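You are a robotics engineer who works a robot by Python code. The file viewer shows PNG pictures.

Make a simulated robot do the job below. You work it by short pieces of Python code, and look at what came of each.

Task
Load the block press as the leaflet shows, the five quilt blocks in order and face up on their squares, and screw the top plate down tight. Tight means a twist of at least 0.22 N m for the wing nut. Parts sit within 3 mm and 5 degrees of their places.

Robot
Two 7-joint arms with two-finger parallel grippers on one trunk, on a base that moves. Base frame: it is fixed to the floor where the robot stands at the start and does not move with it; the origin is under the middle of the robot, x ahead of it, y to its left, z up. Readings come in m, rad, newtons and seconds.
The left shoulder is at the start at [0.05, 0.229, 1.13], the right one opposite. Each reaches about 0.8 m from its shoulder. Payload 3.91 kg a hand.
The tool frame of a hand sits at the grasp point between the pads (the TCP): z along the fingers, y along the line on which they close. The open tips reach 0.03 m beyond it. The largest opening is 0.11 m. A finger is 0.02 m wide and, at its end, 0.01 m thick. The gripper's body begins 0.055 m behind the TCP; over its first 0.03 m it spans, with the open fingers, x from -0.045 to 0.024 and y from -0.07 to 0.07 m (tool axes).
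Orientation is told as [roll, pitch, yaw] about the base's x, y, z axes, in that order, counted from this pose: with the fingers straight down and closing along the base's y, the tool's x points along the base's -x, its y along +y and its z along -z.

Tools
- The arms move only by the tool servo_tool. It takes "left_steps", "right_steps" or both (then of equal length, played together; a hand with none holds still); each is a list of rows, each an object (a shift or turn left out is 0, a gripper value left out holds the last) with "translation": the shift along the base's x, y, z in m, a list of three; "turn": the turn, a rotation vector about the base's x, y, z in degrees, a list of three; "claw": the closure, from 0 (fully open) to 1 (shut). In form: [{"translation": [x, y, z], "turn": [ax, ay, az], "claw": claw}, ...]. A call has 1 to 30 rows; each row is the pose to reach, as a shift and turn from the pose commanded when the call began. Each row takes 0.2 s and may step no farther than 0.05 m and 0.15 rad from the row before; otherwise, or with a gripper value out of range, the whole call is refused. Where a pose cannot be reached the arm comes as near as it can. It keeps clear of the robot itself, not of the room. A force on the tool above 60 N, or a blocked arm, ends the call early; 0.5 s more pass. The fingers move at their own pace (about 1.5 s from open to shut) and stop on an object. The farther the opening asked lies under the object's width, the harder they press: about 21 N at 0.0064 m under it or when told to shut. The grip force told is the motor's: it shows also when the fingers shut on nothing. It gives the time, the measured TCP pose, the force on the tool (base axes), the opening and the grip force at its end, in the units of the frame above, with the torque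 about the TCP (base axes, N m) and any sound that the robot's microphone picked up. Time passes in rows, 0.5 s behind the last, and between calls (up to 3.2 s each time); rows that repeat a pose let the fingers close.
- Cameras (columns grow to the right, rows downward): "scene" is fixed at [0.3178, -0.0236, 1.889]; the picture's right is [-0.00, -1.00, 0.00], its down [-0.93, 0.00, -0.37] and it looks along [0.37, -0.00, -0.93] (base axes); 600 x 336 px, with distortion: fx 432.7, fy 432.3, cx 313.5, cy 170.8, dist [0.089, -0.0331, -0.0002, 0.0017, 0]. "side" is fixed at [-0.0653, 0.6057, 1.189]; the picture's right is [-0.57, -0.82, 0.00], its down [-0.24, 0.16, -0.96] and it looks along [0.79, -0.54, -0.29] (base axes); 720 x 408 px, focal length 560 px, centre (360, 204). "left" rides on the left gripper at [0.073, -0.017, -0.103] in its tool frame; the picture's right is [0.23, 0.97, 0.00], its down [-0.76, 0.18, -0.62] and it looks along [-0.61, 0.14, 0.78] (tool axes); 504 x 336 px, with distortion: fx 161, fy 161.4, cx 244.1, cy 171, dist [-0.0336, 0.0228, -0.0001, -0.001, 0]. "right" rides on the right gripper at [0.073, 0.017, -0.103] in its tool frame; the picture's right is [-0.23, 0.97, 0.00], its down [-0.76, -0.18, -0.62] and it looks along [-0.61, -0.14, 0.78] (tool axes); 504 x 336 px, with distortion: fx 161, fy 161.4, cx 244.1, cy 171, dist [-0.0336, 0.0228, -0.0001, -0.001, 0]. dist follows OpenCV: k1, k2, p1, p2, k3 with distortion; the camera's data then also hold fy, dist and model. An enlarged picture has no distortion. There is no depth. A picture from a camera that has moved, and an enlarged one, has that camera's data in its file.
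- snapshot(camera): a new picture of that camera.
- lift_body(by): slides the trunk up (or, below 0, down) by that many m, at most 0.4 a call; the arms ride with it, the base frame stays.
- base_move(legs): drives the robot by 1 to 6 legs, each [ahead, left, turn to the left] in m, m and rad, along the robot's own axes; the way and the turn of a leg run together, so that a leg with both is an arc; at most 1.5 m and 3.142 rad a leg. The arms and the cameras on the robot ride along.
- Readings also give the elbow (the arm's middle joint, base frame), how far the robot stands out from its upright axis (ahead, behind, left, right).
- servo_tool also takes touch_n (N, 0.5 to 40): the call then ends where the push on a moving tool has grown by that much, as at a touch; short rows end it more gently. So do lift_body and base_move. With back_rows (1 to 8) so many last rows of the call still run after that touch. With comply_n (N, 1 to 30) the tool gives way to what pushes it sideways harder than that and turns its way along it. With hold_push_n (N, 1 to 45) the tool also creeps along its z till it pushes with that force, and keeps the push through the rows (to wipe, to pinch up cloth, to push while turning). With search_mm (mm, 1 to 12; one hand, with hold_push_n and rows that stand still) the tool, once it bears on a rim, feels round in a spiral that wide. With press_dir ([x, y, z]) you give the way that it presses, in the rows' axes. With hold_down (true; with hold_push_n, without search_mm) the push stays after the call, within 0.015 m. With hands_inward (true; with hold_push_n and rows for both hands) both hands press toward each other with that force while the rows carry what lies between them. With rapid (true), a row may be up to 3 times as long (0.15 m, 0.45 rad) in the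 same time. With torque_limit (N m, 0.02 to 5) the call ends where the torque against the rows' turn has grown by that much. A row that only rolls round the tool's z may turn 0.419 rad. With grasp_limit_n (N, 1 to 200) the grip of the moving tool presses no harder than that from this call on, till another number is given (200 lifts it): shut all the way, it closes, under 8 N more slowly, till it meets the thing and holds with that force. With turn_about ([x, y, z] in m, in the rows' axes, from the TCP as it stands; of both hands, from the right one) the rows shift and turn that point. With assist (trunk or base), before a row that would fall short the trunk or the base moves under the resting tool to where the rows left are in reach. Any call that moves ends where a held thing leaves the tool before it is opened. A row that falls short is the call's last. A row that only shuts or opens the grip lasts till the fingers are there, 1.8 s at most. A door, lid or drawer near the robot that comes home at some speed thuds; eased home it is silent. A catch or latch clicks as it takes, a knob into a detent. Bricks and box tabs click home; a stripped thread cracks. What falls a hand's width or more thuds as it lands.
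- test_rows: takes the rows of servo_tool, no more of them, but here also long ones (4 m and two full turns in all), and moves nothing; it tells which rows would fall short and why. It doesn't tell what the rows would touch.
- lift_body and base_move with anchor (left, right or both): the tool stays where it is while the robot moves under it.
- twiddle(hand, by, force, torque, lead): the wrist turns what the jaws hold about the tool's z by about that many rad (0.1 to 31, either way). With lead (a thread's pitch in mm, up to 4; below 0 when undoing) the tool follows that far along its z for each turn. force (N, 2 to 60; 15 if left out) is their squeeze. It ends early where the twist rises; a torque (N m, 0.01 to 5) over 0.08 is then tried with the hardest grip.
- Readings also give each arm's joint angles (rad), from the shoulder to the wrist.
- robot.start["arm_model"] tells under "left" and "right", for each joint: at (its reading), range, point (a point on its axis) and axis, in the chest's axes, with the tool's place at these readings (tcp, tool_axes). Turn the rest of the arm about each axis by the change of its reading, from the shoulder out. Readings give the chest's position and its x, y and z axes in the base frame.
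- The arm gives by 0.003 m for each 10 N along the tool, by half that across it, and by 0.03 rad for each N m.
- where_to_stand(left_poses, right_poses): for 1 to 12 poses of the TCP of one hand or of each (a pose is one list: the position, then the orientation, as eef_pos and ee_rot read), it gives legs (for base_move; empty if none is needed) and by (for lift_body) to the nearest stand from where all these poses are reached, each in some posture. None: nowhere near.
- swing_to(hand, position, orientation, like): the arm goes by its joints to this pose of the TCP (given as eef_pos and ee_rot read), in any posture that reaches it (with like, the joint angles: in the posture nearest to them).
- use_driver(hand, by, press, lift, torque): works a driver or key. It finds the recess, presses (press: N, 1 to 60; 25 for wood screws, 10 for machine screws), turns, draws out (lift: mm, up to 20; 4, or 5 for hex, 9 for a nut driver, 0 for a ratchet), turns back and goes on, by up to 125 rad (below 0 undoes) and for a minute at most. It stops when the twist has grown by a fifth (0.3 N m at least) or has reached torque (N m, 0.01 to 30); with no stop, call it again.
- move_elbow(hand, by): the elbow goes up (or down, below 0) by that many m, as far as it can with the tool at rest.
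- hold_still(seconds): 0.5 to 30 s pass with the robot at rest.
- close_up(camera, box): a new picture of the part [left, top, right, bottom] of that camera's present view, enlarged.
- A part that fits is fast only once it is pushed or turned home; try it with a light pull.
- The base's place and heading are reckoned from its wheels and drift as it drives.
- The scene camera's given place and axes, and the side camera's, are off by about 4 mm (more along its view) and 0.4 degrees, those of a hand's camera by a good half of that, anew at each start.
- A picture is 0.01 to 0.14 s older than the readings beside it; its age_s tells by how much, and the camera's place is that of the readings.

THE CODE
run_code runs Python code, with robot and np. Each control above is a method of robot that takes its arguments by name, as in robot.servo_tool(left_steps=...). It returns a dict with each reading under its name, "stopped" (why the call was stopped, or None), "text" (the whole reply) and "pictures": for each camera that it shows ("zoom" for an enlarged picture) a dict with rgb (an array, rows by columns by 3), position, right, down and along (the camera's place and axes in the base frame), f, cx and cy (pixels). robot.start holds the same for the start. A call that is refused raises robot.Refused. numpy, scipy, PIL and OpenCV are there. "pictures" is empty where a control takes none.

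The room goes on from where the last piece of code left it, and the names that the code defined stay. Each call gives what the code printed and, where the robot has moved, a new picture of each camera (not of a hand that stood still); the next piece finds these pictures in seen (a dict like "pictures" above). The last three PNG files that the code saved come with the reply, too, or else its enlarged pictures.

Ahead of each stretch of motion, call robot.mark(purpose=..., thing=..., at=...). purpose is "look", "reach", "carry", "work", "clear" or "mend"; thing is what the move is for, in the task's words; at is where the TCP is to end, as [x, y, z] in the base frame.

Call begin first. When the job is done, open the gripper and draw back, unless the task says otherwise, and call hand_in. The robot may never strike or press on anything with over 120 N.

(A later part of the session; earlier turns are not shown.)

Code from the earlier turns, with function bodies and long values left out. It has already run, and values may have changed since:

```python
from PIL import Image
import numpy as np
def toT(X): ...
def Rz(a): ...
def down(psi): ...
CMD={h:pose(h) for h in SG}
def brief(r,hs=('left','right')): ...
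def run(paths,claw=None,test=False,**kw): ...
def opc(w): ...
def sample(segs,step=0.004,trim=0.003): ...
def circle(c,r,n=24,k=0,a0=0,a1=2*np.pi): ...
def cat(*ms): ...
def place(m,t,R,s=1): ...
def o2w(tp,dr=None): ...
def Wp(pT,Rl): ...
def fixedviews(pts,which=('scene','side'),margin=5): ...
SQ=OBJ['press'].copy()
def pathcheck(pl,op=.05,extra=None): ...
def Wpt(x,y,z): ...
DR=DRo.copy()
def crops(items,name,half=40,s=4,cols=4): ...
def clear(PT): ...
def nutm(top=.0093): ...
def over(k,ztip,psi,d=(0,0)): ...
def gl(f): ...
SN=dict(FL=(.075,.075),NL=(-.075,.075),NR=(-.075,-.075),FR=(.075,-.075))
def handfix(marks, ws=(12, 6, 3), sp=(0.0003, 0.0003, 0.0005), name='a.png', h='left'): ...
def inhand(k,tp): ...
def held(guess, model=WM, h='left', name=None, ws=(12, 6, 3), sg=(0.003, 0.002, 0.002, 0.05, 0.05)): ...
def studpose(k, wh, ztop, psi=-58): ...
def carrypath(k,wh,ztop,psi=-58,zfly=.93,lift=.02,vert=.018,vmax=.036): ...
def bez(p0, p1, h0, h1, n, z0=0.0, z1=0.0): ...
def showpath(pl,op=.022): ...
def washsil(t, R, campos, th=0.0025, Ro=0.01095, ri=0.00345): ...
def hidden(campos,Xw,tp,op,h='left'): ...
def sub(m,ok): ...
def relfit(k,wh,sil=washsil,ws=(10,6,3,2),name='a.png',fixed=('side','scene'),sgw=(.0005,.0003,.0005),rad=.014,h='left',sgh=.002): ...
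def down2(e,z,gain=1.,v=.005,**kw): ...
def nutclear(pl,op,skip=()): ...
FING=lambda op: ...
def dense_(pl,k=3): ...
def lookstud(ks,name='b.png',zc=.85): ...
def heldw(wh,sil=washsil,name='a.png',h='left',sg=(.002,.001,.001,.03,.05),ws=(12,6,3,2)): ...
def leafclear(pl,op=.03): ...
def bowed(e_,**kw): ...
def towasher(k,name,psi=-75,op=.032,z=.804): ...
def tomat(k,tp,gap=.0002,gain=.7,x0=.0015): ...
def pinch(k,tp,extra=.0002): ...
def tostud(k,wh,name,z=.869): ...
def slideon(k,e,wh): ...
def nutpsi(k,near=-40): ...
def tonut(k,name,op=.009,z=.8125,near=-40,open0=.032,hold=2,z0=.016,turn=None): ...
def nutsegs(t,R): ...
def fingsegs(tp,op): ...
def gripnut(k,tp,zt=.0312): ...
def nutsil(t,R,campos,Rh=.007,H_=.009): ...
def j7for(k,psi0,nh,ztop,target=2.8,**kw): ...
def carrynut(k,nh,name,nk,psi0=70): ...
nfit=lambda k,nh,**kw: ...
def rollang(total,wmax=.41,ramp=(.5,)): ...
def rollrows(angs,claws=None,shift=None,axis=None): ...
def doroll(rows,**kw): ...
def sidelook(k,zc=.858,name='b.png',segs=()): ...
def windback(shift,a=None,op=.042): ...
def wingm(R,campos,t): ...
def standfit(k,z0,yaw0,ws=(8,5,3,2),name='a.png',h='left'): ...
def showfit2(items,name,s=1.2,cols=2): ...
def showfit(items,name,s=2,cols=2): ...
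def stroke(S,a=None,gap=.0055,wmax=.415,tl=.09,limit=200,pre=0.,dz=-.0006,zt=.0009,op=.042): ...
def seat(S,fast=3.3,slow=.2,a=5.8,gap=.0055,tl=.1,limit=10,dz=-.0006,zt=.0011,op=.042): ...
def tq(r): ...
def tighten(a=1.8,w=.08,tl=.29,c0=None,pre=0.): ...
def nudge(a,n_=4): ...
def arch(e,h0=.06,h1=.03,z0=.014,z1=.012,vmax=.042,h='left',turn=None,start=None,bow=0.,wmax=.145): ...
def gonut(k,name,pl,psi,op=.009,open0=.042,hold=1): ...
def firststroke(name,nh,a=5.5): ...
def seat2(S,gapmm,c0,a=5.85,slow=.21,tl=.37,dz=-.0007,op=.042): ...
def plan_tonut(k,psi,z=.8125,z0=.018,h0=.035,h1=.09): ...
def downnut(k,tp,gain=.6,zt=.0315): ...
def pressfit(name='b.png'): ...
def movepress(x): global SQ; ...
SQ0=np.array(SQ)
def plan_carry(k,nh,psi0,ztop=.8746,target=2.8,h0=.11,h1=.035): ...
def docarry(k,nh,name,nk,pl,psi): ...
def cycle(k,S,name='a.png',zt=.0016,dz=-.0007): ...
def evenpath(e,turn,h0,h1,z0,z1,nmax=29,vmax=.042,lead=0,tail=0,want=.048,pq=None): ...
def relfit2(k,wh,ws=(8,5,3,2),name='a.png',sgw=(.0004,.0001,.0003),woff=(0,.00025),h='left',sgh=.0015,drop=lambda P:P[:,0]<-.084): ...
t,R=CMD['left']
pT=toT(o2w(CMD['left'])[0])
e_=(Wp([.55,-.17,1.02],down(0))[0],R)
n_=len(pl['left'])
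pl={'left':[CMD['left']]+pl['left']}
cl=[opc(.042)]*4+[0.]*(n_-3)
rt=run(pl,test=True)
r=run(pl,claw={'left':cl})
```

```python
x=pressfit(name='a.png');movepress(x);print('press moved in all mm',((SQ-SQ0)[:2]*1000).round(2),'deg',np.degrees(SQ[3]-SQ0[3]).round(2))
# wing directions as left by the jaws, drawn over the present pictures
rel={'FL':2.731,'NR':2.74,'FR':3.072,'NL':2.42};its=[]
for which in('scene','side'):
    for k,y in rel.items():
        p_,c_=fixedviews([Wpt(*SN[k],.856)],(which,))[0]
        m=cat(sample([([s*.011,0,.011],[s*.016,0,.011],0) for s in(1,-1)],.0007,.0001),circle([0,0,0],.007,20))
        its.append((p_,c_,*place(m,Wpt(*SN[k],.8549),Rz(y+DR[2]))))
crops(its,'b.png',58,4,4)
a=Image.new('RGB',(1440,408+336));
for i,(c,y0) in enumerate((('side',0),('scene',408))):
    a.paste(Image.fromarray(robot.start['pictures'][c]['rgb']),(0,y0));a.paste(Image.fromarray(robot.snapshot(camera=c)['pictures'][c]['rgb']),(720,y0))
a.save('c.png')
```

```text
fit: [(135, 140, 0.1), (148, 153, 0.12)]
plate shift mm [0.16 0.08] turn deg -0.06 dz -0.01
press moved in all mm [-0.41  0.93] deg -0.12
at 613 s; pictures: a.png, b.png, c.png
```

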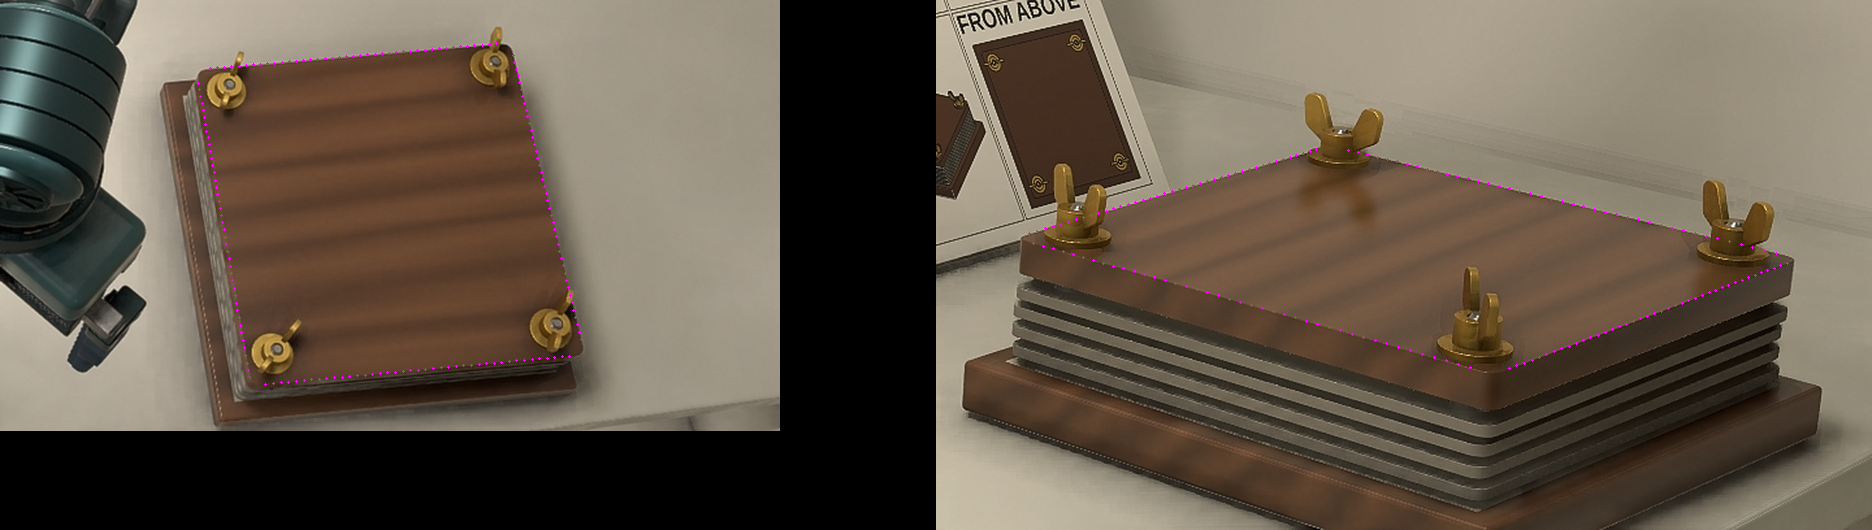

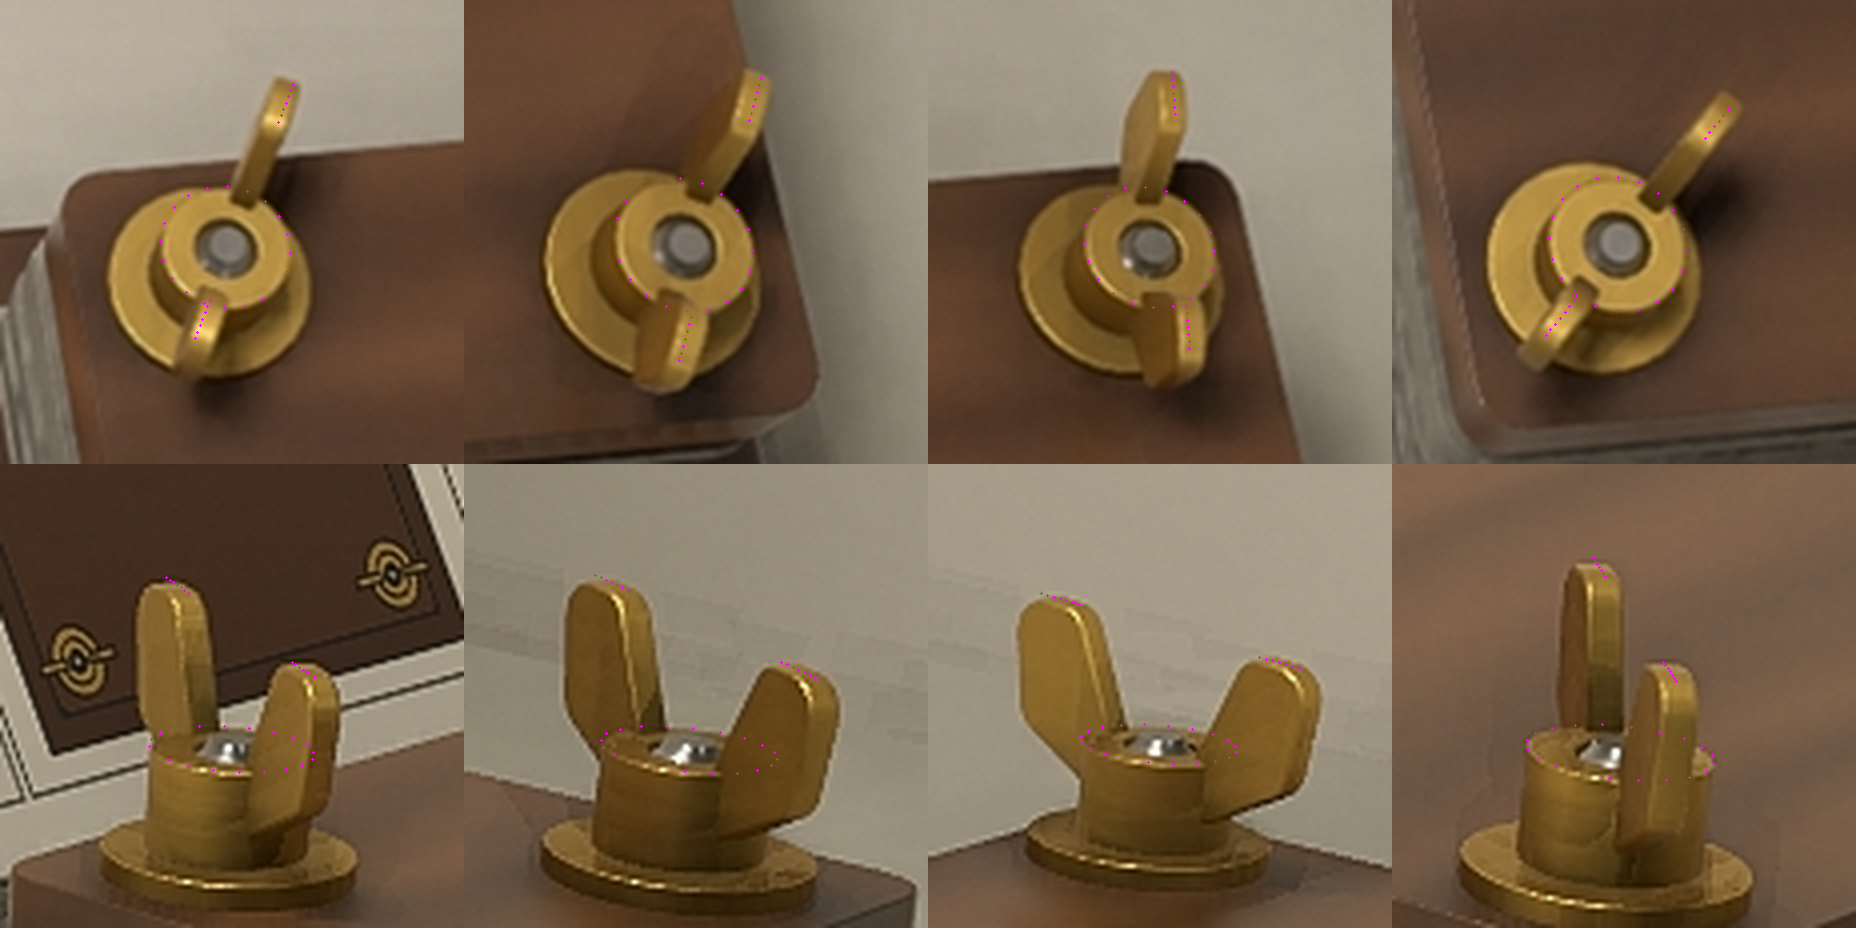

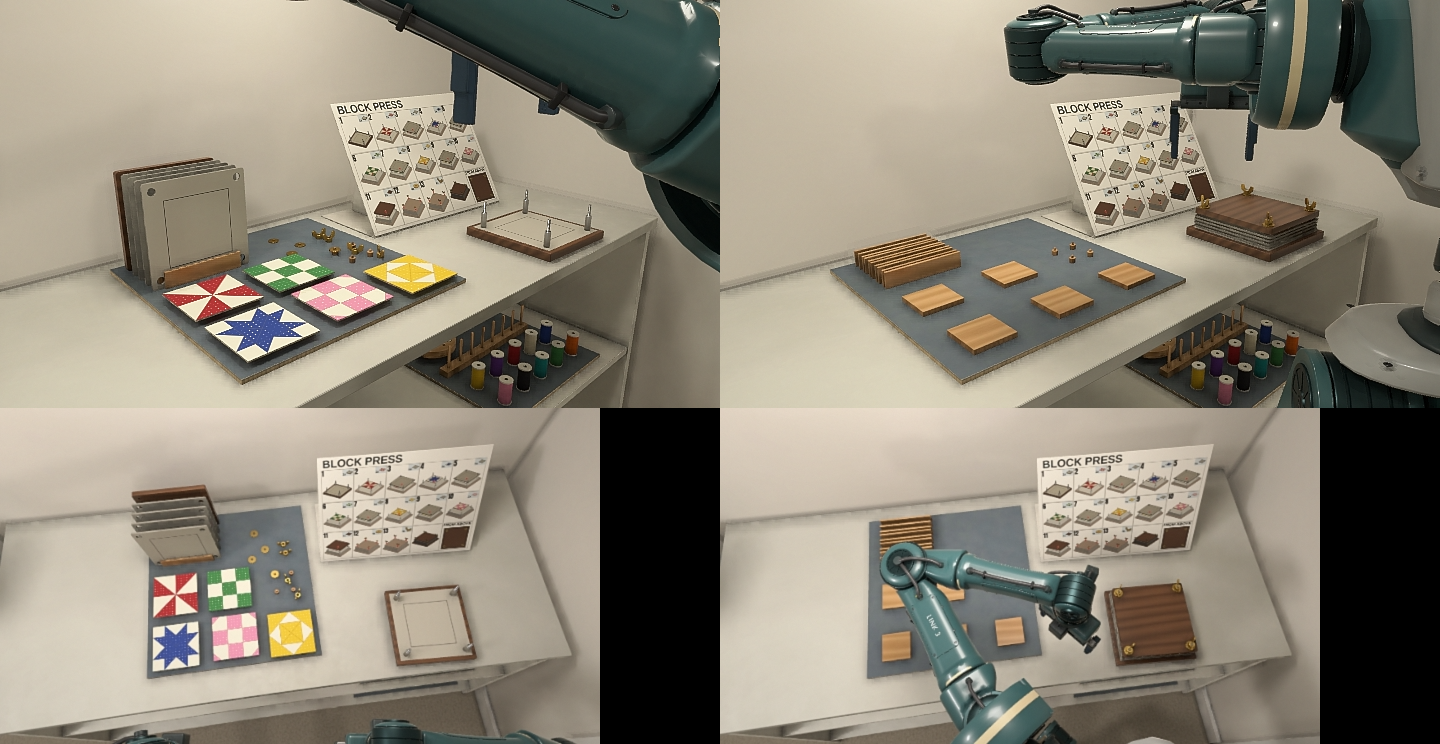

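Request:
hand_in()

```text
Handed in.
```

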